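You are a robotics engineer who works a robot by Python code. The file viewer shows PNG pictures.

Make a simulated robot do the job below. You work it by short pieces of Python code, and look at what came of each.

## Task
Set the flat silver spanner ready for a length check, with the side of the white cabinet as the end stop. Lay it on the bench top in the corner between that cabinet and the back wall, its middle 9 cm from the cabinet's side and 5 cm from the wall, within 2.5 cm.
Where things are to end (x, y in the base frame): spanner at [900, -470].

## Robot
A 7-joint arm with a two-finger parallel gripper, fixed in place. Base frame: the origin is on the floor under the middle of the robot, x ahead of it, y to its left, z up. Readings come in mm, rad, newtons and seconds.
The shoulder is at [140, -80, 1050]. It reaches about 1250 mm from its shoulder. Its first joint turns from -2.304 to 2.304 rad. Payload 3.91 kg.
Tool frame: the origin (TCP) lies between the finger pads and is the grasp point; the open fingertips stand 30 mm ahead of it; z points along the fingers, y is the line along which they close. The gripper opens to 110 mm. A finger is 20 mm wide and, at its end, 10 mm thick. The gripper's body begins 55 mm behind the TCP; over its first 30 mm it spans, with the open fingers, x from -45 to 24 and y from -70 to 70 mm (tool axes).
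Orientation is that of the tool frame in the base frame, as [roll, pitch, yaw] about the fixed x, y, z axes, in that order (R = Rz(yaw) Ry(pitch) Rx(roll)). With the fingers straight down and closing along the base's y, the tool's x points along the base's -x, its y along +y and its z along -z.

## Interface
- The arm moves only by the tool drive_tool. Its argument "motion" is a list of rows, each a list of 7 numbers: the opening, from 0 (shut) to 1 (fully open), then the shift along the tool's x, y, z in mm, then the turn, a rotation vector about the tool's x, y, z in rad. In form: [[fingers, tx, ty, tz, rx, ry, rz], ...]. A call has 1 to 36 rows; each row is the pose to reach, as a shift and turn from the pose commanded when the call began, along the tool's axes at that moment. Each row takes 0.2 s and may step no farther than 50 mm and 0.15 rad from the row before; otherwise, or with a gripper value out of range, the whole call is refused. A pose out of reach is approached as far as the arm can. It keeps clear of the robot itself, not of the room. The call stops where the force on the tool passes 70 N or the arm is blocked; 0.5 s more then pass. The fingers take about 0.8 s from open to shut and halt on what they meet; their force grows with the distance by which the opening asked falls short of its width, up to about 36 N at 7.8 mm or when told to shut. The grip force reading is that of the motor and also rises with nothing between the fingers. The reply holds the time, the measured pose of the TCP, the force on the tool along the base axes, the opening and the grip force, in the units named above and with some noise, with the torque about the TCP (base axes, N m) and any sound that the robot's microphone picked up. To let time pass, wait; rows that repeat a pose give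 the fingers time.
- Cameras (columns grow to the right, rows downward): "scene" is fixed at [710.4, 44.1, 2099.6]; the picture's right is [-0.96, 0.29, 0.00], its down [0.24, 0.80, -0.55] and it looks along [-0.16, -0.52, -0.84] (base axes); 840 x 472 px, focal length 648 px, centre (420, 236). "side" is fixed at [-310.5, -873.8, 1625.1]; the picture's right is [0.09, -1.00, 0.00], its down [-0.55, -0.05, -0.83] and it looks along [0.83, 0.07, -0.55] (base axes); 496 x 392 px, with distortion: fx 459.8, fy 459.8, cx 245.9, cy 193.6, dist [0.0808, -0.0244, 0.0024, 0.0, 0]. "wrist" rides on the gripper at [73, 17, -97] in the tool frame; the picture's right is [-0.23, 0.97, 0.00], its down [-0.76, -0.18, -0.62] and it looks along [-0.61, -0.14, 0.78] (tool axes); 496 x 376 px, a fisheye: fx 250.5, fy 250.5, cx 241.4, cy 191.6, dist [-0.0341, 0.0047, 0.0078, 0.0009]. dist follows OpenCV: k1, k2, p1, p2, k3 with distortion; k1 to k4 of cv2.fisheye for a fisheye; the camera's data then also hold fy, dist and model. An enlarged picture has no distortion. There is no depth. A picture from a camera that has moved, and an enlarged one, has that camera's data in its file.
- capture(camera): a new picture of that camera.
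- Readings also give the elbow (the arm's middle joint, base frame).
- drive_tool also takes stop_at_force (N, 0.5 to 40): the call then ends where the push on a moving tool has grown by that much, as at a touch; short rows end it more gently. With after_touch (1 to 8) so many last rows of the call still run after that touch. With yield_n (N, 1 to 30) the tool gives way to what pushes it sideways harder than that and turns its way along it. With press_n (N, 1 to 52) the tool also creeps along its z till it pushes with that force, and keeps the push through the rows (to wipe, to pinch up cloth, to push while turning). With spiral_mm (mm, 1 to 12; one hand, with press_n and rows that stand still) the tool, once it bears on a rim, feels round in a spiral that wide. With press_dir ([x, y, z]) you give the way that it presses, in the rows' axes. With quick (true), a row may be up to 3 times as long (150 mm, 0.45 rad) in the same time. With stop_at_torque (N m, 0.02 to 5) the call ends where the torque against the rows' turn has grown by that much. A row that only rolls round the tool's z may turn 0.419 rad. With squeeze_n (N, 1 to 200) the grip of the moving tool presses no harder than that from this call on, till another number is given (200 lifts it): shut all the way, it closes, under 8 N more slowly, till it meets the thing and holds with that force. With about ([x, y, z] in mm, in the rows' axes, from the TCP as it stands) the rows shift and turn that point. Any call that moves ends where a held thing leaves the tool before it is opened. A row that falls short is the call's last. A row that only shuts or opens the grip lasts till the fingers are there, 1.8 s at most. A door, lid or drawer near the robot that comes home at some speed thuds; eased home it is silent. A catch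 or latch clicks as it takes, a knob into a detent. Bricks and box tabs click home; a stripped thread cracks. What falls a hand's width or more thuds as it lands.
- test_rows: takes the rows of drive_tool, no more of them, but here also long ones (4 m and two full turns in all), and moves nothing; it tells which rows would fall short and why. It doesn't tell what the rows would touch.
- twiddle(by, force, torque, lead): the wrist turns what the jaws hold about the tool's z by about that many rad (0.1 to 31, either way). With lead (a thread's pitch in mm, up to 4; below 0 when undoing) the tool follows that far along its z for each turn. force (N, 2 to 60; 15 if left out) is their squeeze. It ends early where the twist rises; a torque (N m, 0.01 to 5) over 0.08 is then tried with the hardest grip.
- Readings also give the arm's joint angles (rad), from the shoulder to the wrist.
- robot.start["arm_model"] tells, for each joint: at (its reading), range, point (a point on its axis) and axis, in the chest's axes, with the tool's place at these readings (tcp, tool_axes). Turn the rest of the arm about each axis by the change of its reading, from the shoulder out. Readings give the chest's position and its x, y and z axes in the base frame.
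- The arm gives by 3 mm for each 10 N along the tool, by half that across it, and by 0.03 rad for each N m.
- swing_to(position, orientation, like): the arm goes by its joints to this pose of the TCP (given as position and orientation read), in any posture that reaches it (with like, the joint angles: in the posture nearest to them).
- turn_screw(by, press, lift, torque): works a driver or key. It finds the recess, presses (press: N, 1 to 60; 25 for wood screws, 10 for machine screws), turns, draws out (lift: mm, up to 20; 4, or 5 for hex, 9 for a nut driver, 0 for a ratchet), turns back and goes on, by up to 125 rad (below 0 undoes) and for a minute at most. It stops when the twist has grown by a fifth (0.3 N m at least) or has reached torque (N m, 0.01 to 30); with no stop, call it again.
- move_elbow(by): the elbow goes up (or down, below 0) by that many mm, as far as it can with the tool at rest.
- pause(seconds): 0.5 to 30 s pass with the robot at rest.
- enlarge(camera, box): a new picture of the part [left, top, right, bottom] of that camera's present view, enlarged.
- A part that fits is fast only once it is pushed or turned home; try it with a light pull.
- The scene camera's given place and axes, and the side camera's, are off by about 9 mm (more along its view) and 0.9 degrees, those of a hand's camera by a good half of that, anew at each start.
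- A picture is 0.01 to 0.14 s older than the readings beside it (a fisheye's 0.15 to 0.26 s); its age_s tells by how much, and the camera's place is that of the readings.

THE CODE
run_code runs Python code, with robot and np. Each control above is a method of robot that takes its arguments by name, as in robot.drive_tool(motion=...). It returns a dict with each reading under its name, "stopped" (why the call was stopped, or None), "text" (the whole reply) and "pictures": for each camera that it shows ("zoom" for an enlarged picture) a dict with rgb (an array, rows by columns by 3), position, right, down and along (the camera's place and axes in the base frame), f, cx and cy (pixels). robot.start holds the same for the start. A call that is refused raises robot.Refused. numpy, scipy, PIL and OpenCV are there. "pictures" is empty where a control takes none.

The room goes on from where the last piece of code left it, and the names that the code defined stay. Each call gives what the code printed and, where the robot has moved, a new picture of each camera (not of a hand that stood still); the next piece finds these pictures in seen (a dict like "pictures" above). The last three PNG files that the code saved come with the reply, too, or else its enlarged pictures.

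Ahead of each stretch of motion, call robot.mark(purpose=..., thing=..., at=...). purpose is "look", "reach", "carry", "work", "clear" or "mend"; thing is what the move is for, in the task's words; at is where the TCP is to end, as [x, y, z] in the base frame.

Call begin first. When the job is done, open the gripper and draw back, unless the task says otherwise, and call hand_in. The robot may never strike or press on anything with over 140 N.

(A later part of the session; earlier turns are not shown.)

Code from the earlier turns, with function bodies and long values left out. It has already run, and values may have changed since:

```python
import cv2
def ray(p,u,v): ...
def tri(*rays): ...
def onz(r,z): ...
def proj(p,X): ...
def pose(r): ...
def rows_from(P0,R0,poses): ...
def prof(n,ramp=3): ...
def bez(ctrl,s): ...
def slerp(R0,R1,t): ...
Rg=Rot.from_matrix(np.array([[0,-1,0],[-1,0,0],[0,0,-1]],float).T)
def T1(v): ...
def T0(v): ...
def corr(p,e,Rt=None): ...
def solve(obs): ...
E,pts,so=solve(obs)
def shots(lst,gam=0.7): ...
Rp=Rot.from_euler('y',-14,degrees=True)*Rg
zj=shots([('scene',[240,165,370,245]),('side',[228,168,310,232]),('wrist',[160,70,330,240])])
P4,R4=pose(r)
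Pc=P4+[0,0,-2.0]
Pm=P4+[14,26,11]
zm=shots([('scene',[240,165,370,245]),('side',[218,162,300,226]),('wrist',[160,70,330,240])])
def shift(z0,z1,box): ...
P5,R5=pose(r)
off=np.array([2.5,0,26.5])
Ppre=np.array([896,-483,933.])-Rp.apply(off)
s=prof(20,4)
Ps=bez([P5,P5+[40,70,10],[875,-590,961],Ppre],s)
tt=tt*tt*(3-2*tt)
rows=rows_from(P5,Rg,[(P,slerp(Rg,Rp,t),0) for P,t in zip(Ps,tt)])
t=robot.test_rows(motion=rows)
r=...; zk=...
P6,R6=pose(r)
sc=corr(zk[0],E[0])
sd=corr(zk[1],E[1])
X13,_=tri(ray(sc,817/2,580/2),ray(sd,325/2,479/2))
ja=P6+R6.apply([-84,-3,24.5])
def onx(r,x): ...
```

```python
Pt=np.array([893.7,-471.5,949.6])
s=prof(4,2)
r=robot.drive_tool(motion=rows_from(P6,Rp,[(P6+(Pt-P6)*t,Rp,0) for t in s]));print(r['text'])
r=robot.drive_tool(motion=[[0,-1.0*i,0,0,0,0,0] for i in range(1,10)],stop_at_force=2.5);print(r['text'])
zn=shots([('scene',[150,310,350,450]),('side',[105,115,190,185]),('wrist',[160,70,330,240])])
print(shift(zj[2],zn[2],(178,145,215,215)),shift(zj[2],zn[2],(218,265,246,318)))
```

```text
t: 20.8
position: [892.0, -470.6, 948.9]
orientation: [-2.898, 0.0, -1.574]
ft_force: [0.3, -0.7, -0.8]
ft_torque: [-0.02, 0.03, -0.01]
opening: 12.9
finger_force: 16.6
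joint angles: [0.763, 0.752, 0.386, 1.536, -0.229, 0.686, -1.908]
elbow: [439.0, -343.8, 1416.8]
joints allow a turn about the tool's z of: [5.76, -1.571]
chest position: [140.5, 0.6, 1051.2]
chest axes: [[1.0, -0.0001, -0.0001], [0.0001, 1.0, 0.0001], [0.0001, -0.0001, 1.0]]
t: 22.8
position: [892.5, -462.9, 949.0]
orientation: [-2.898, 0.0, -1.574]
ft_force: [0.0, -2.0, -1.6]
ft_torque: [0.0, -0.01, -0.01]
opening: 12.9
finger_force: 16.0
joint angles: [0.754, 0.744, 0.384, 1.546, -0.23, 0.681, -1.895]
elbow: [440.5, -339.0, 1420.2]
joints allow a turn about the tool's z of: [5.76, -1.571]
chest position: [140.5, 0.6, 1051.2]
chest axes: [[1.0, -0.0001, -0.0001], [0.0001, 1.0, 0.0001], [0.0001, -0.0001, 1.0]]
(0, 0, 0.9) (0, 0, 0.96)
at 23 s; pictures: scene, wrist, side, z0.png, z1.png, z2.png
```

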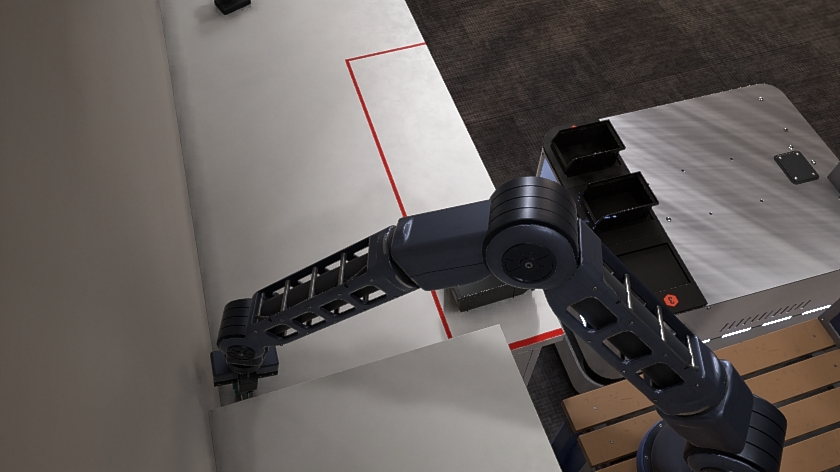

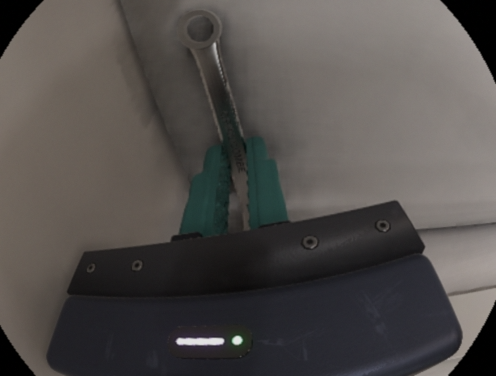

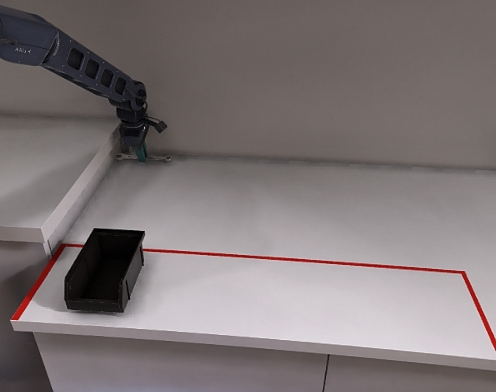

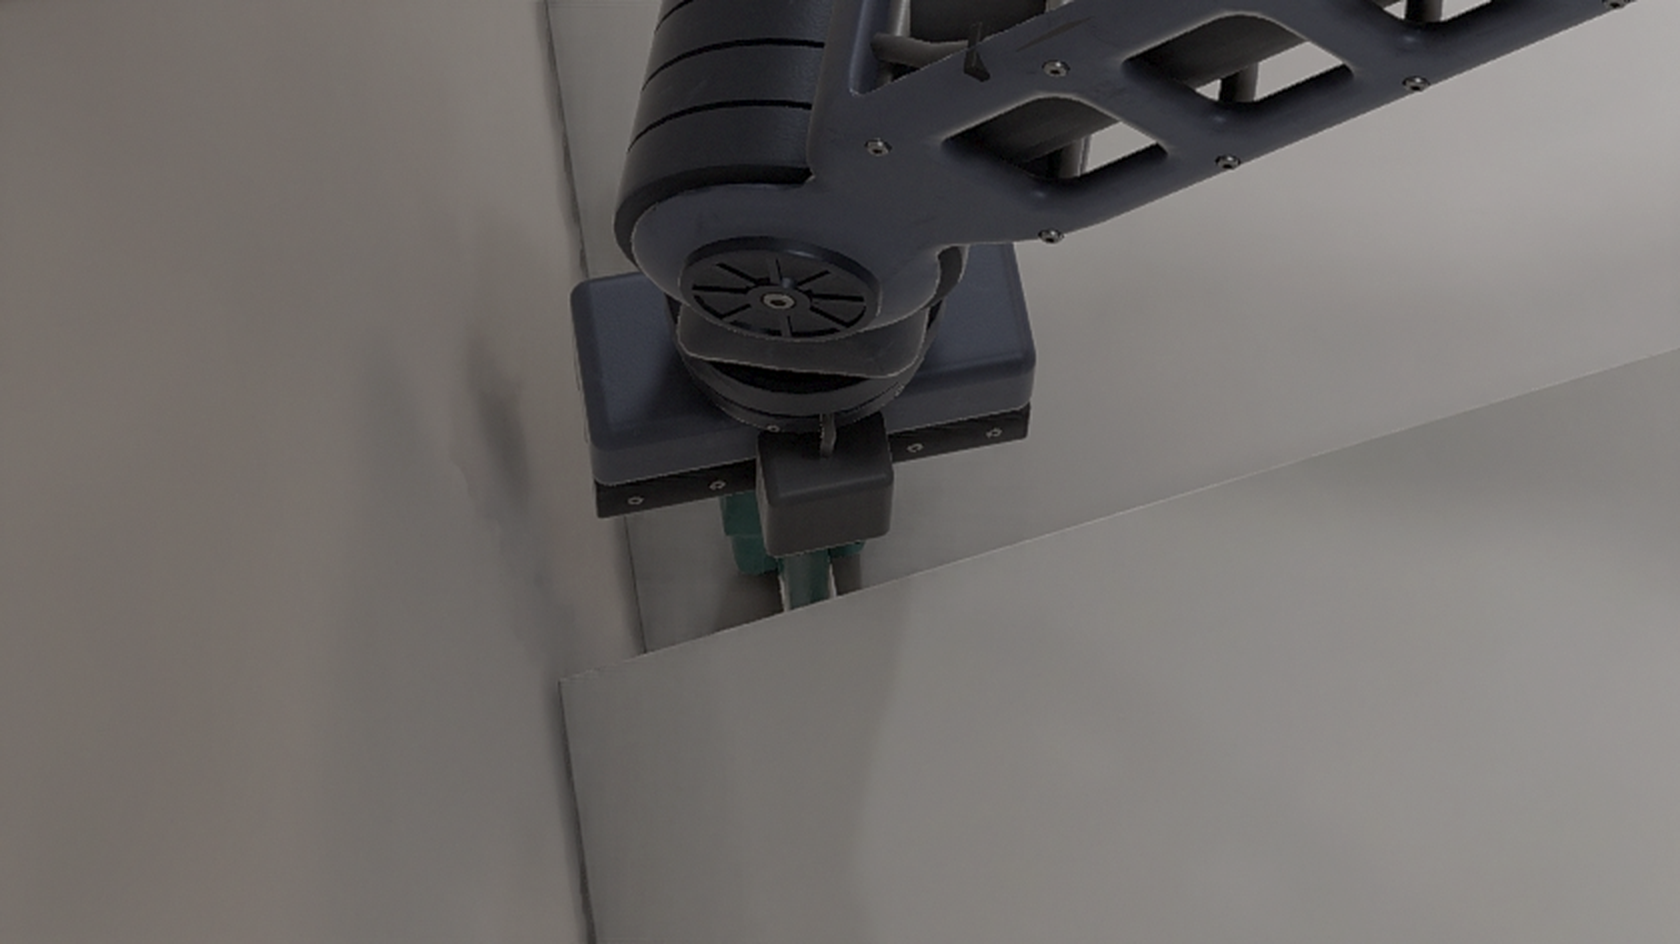

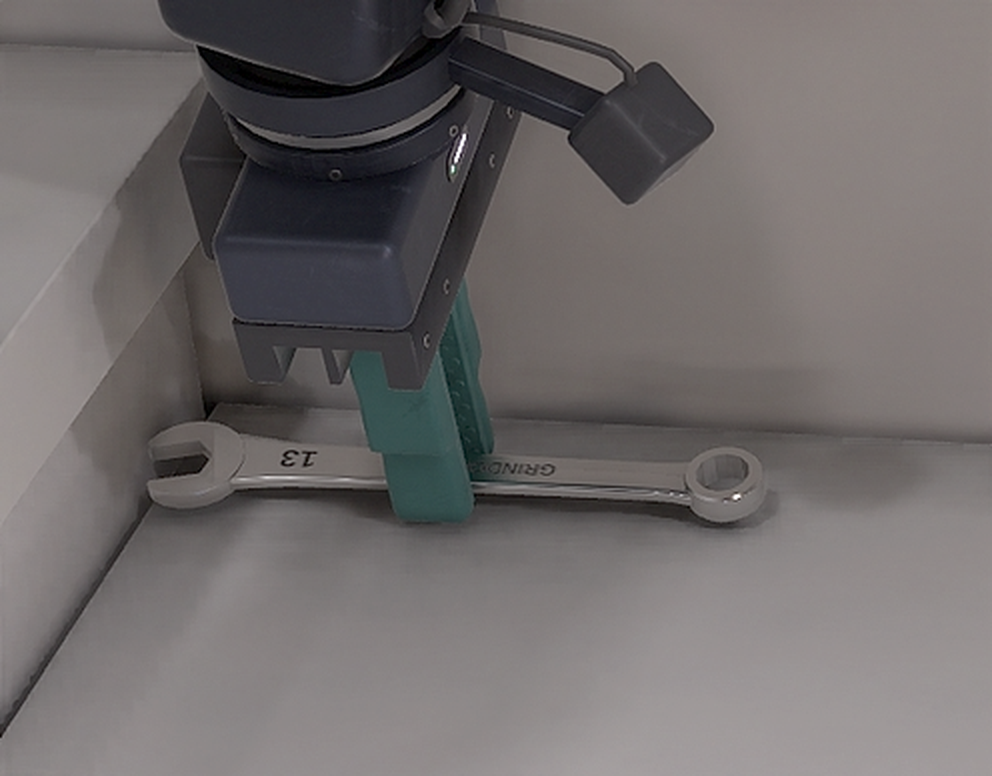

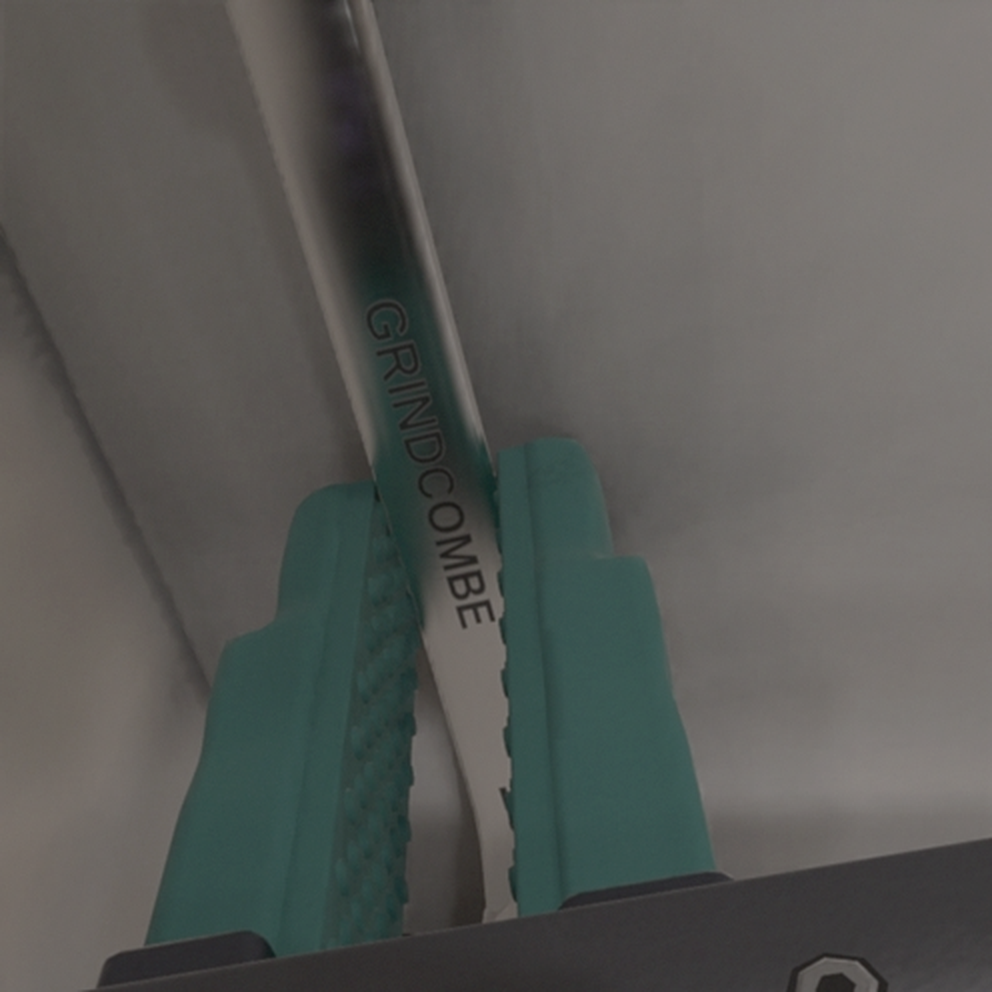

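```python
robot.mark(purpose='clear',thing='flat silver spanner',at=[790,-560,1110])
r=robot.drive_tool(motion=[[0.2,0,0,0,0,0,0]]);print(r['text'])
zo=shots([('scene',[150,310,350,450]),('side',[105,115,190,185]),('wrist',[130,0,370,240])])
```

```text
t: 23.6
position: [893.4, -461.2, 949.2]
orientation: [-2.898, 0.0, -1.574]
ft_force: [0.6, -0.5, 0.6]
mean force: [0.29, -1.65, 0.19]
ft_torque: [0.02, -0.03, 0.03]
opening: 22.0
finger_force: 0.0
joint angles: [0.752, 0.744, 0.384, 1.548, -0.23, 0.681, -1.894]
elbow: [440.5, -339.0, 1420.2]
joints allow a turn about the tool's z of: [5.76, -1.571]
chest position: [140.5, 0.6, 1051.2]
chest axes: [[1.0, -0.0001, -0.0001], [0.0001, 1.0, 0.0001], [0.0001, -0.0001, 1.0]]
at 24 s; pictures: scene, wrist, side, z0.png, z1.png, z2.png
```

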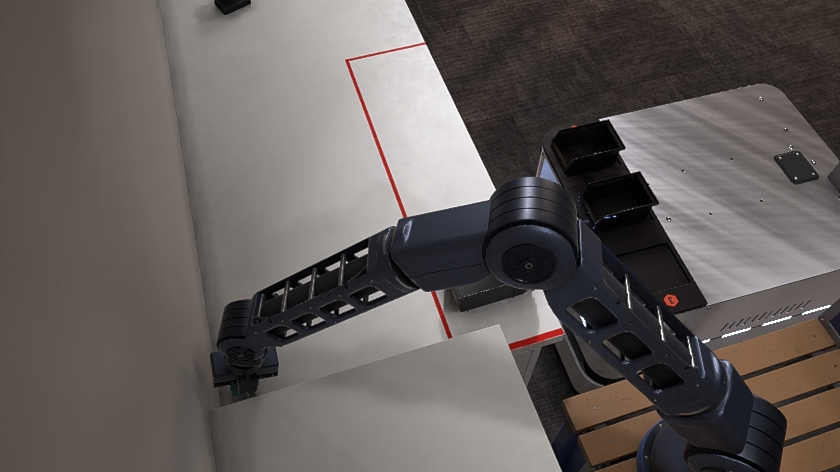

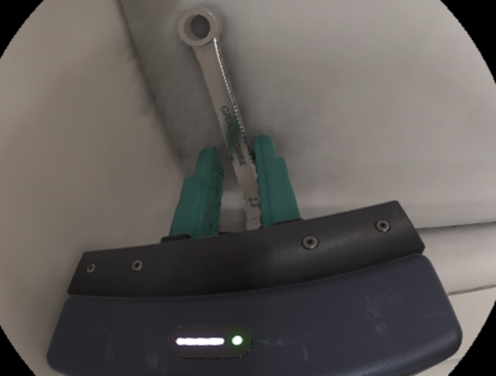

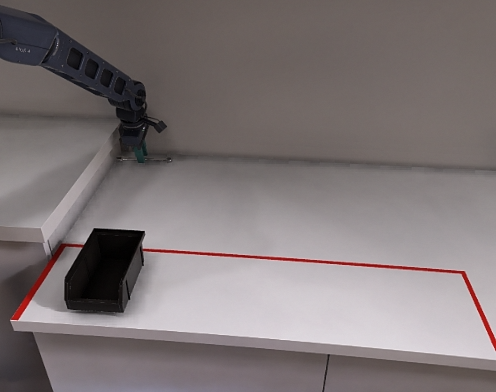

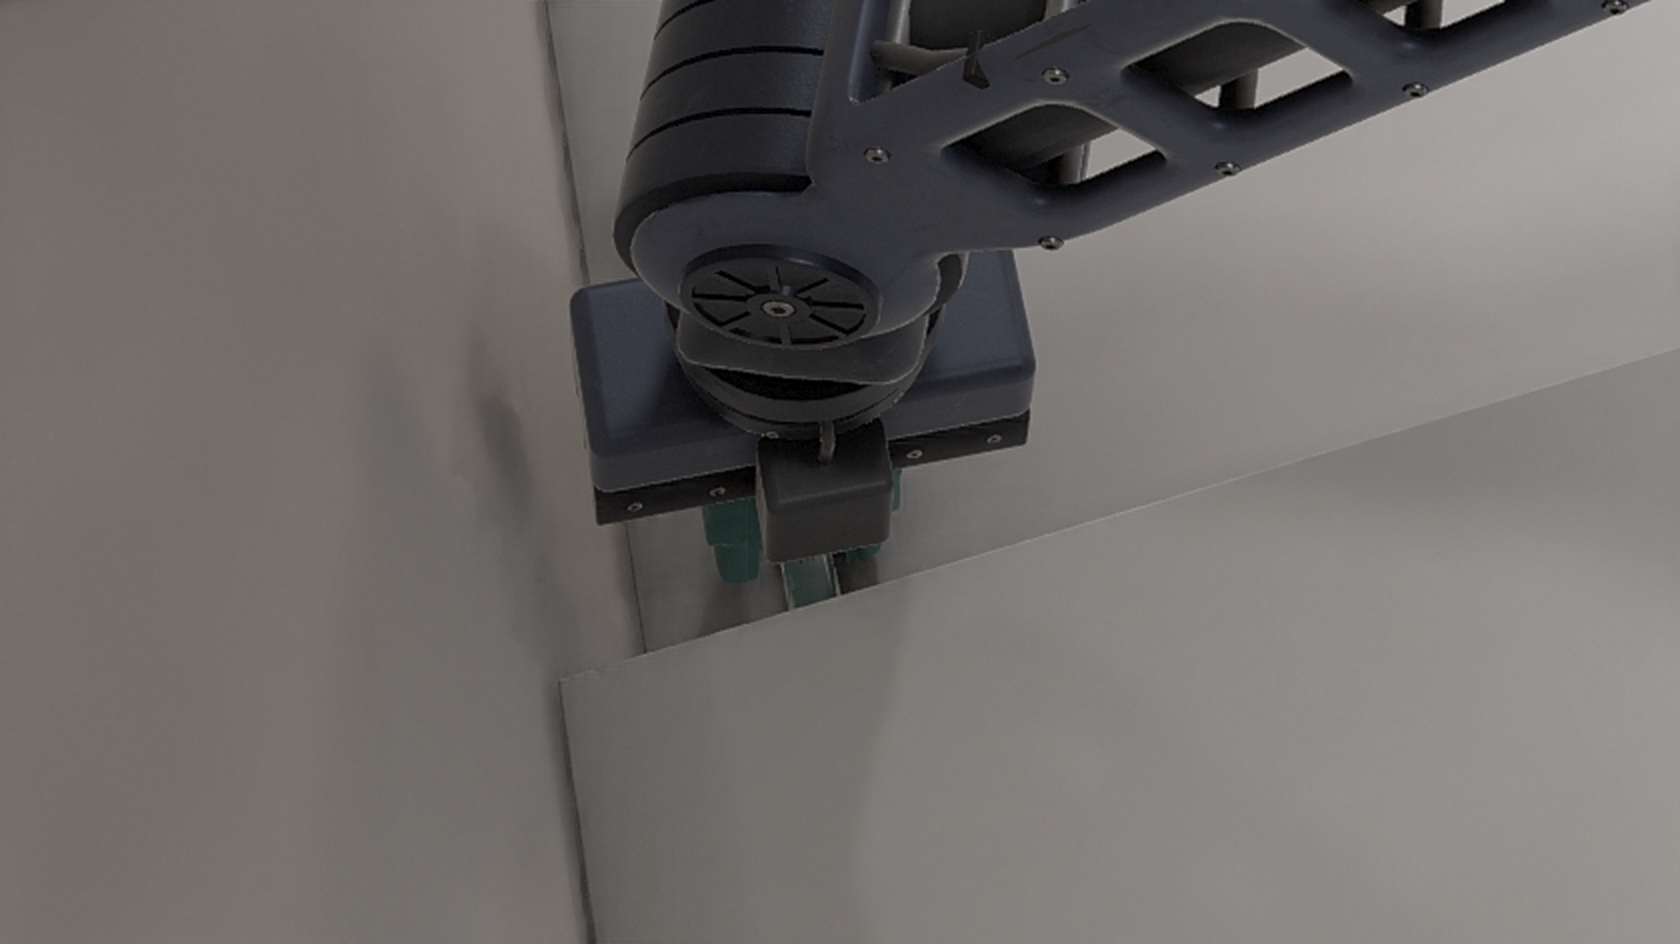

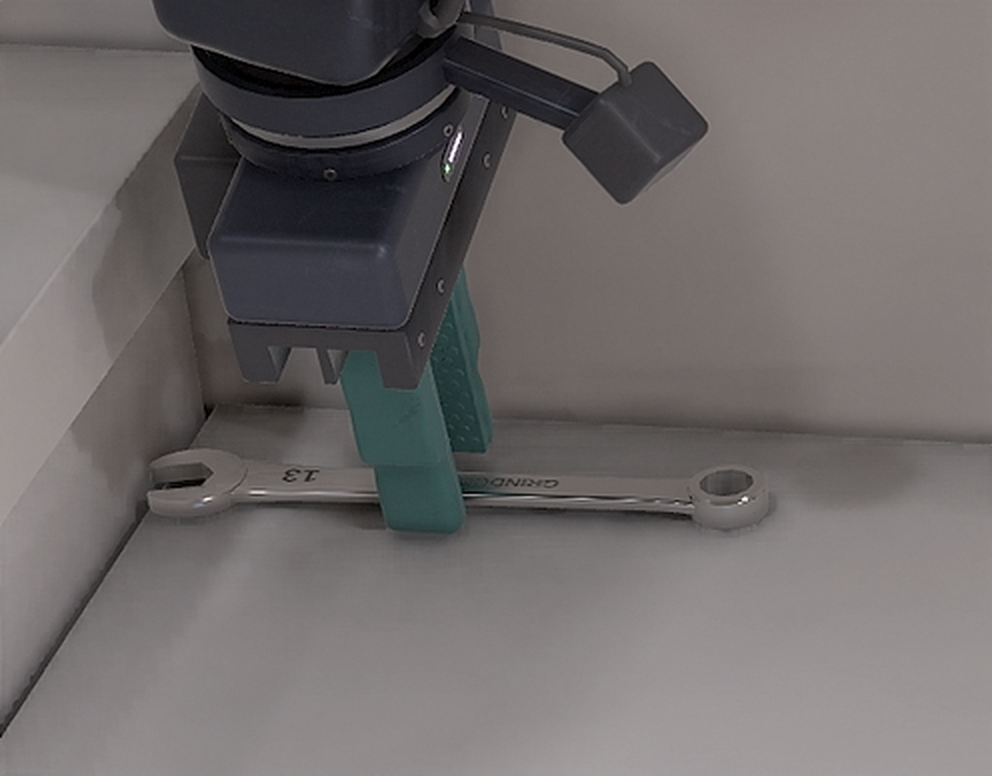

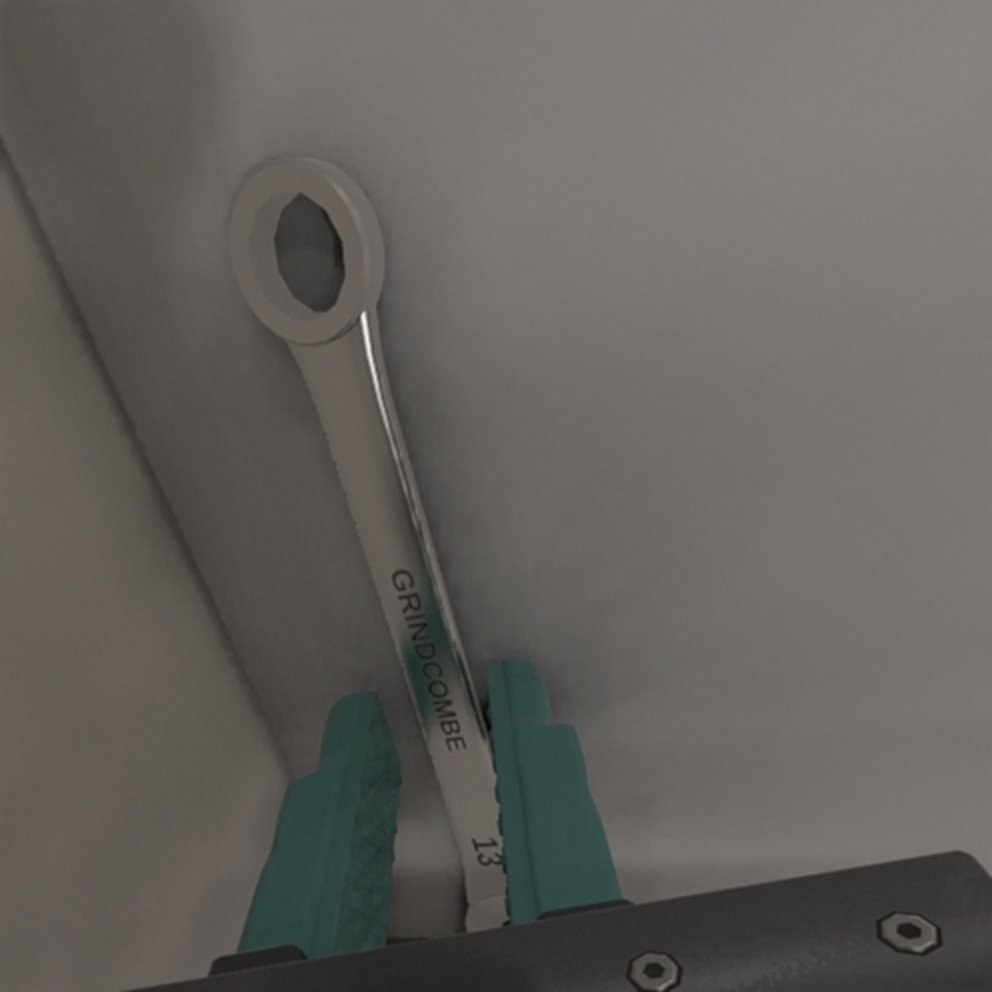

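```python
P7,R7=pose(r)
Pe=np.array([790,-560,1110.])
s=prof(10,4)
Ps=bez([P7,P7+Rp.apply([0,0,-60]),P7+Rp.apply([10,0,-110]),Pe],s)
gs=0.2+0.8*np.clip((s-0.25)/0.65,0,1)
r=robot.drive_tool(motion=rows_from(P7,Rp,[(P,Rp,g) for P,g in zip(Ps,gs)]));print(r['text'])
zp=shots([('scene',[170,325,310,420]),('side',[105,125,190,190])])
```

```text
t: 26.0
position: [790.2, -558.8, 1110.4]
orientation: [-2.903, -0.002, -1.575]
ft_force: [-0.7, 0.1, 0.0]
ft_torque: [-0.03, 0.02, 0.01]
opening: 109.4
finger_force: 0.0
joint angles: [0.995, 0.553, 0.466, 1.531, -0.131, 0.909, -2.112]
elbow: [329.7, -338.2, 1488.0]
joints allow a turn about the tool's z of: [5.76, -1.396]
chest position: [140.5, 0.6, 1051.2]
chest axes: [[1.0, -0.0001, -0.0001], [0.0001, 1.0, 0.0001], [0.0001, -0.0001, 1.0]]
at 26 s; pictures: scene, wrist, side, z0.png, z1.png
```

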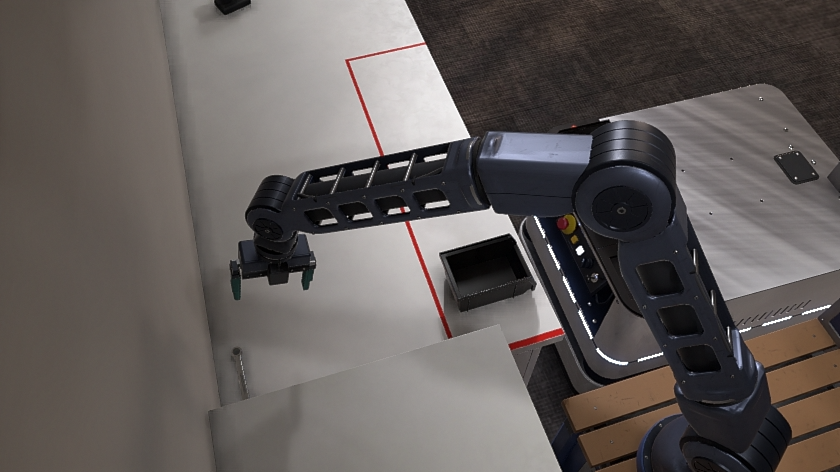

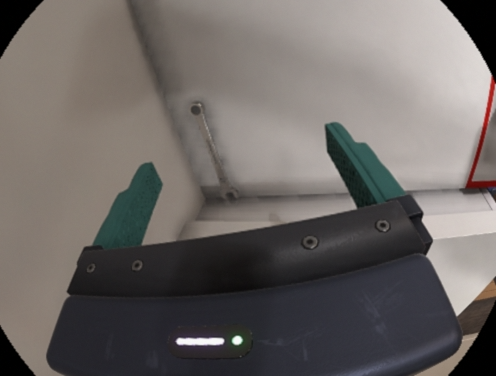

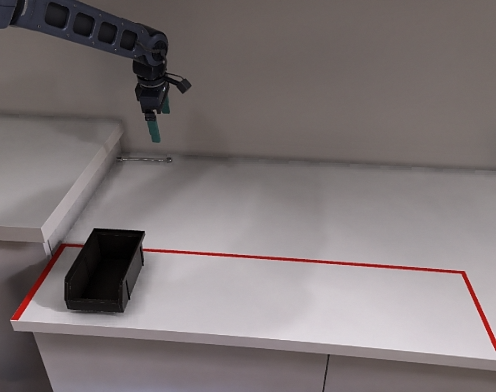

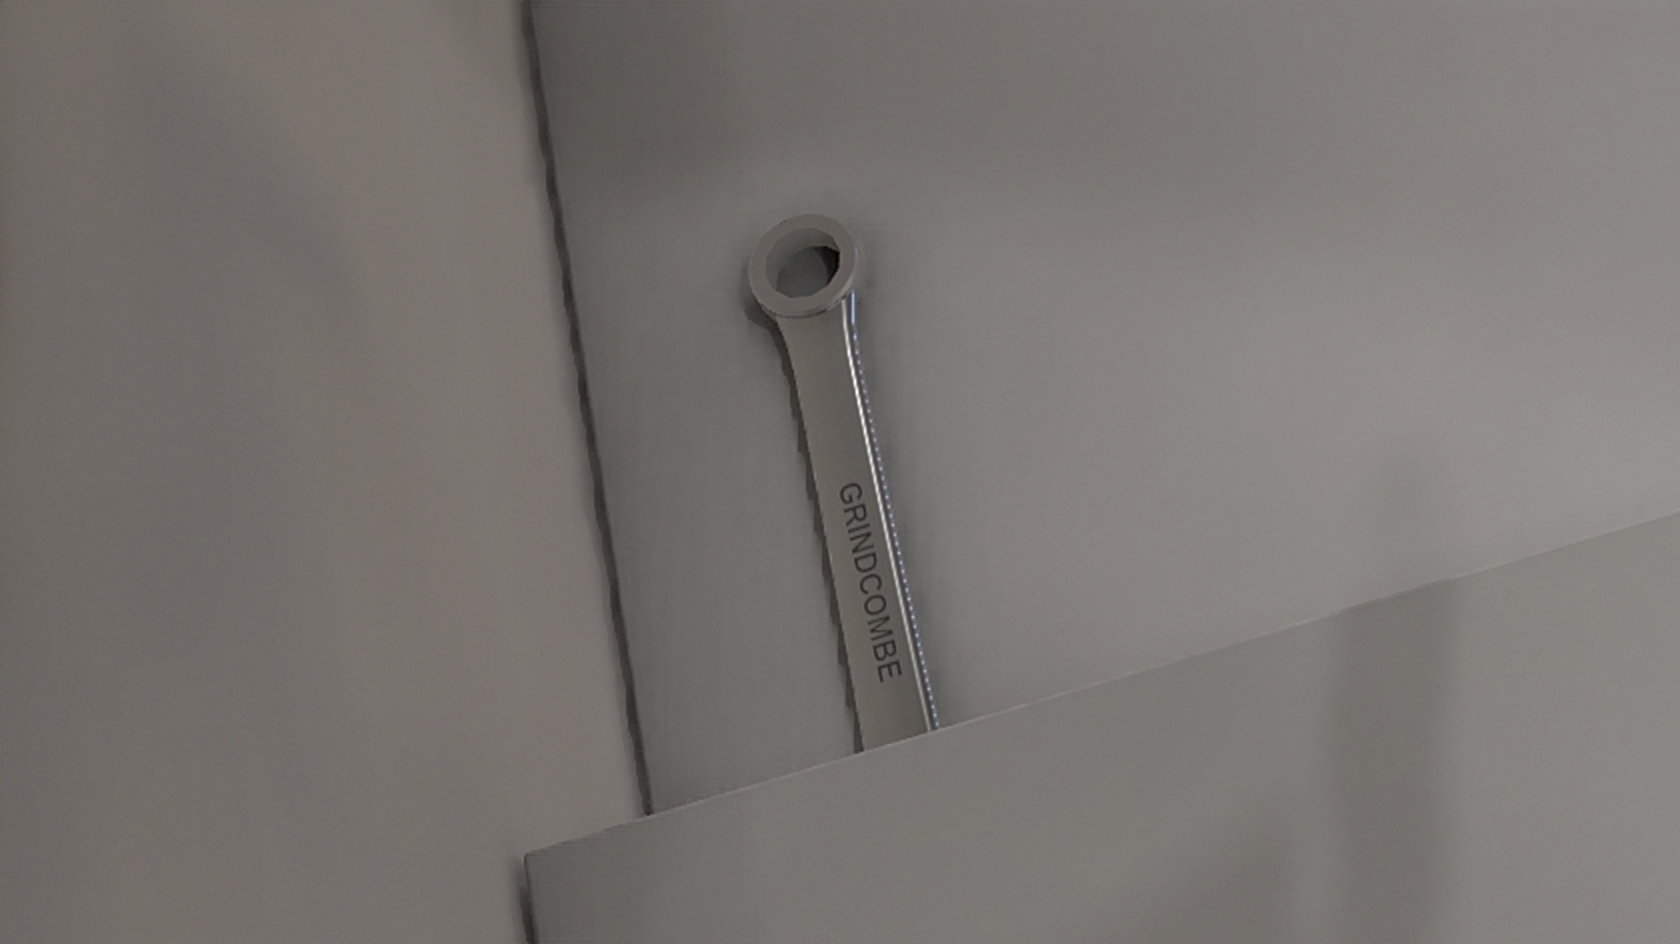

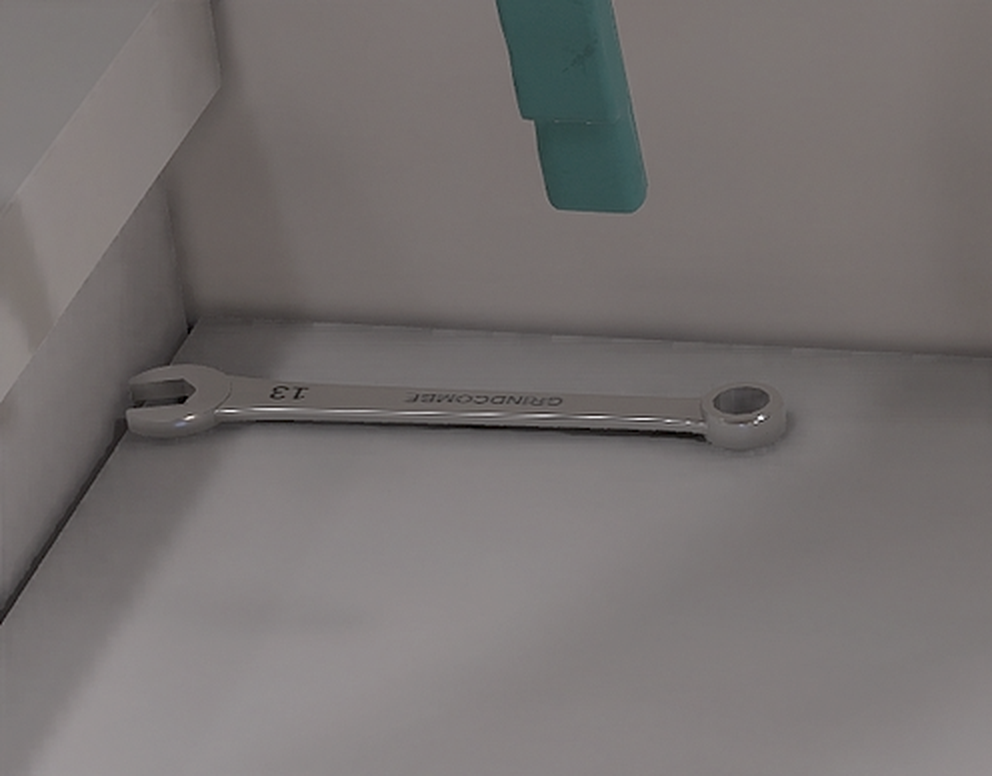

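```python
sc=corr(zp[0],E[0]);sd=corr(zp[1],E[1])
ring,e1=tri(ray(sc,803/2,264/2),ray(sd,742/2,400/2));Ee,e2=tri(ray(sc,890/2,672/2),ray(sd,414/2,397/2))
d=Ee-ring;d[2]=0;d/=np.linalg.norm(d)
print(ring,e1,Ee,e2,'middle',ring+d*77.5,'jaw',onz(ray(sd,129/2,386/2),920),'wall',onz(ray(sc,650/2,810/2),914.5))
```

```text
[ 903.495 -541.392  922.441] [0.7, 0.7] [ 901.021 -454.844  919.364] [0.9, 0.9] middle [ 901.28  -463.924  922.441] jaw [ 898.757 -380.567  920.   ] wall [ 948.869 -442.954  914.5  ]
at 26 s; pictures: none, as the robot has not moved
```

Request:
hand_in()

```text
Handed in.
```

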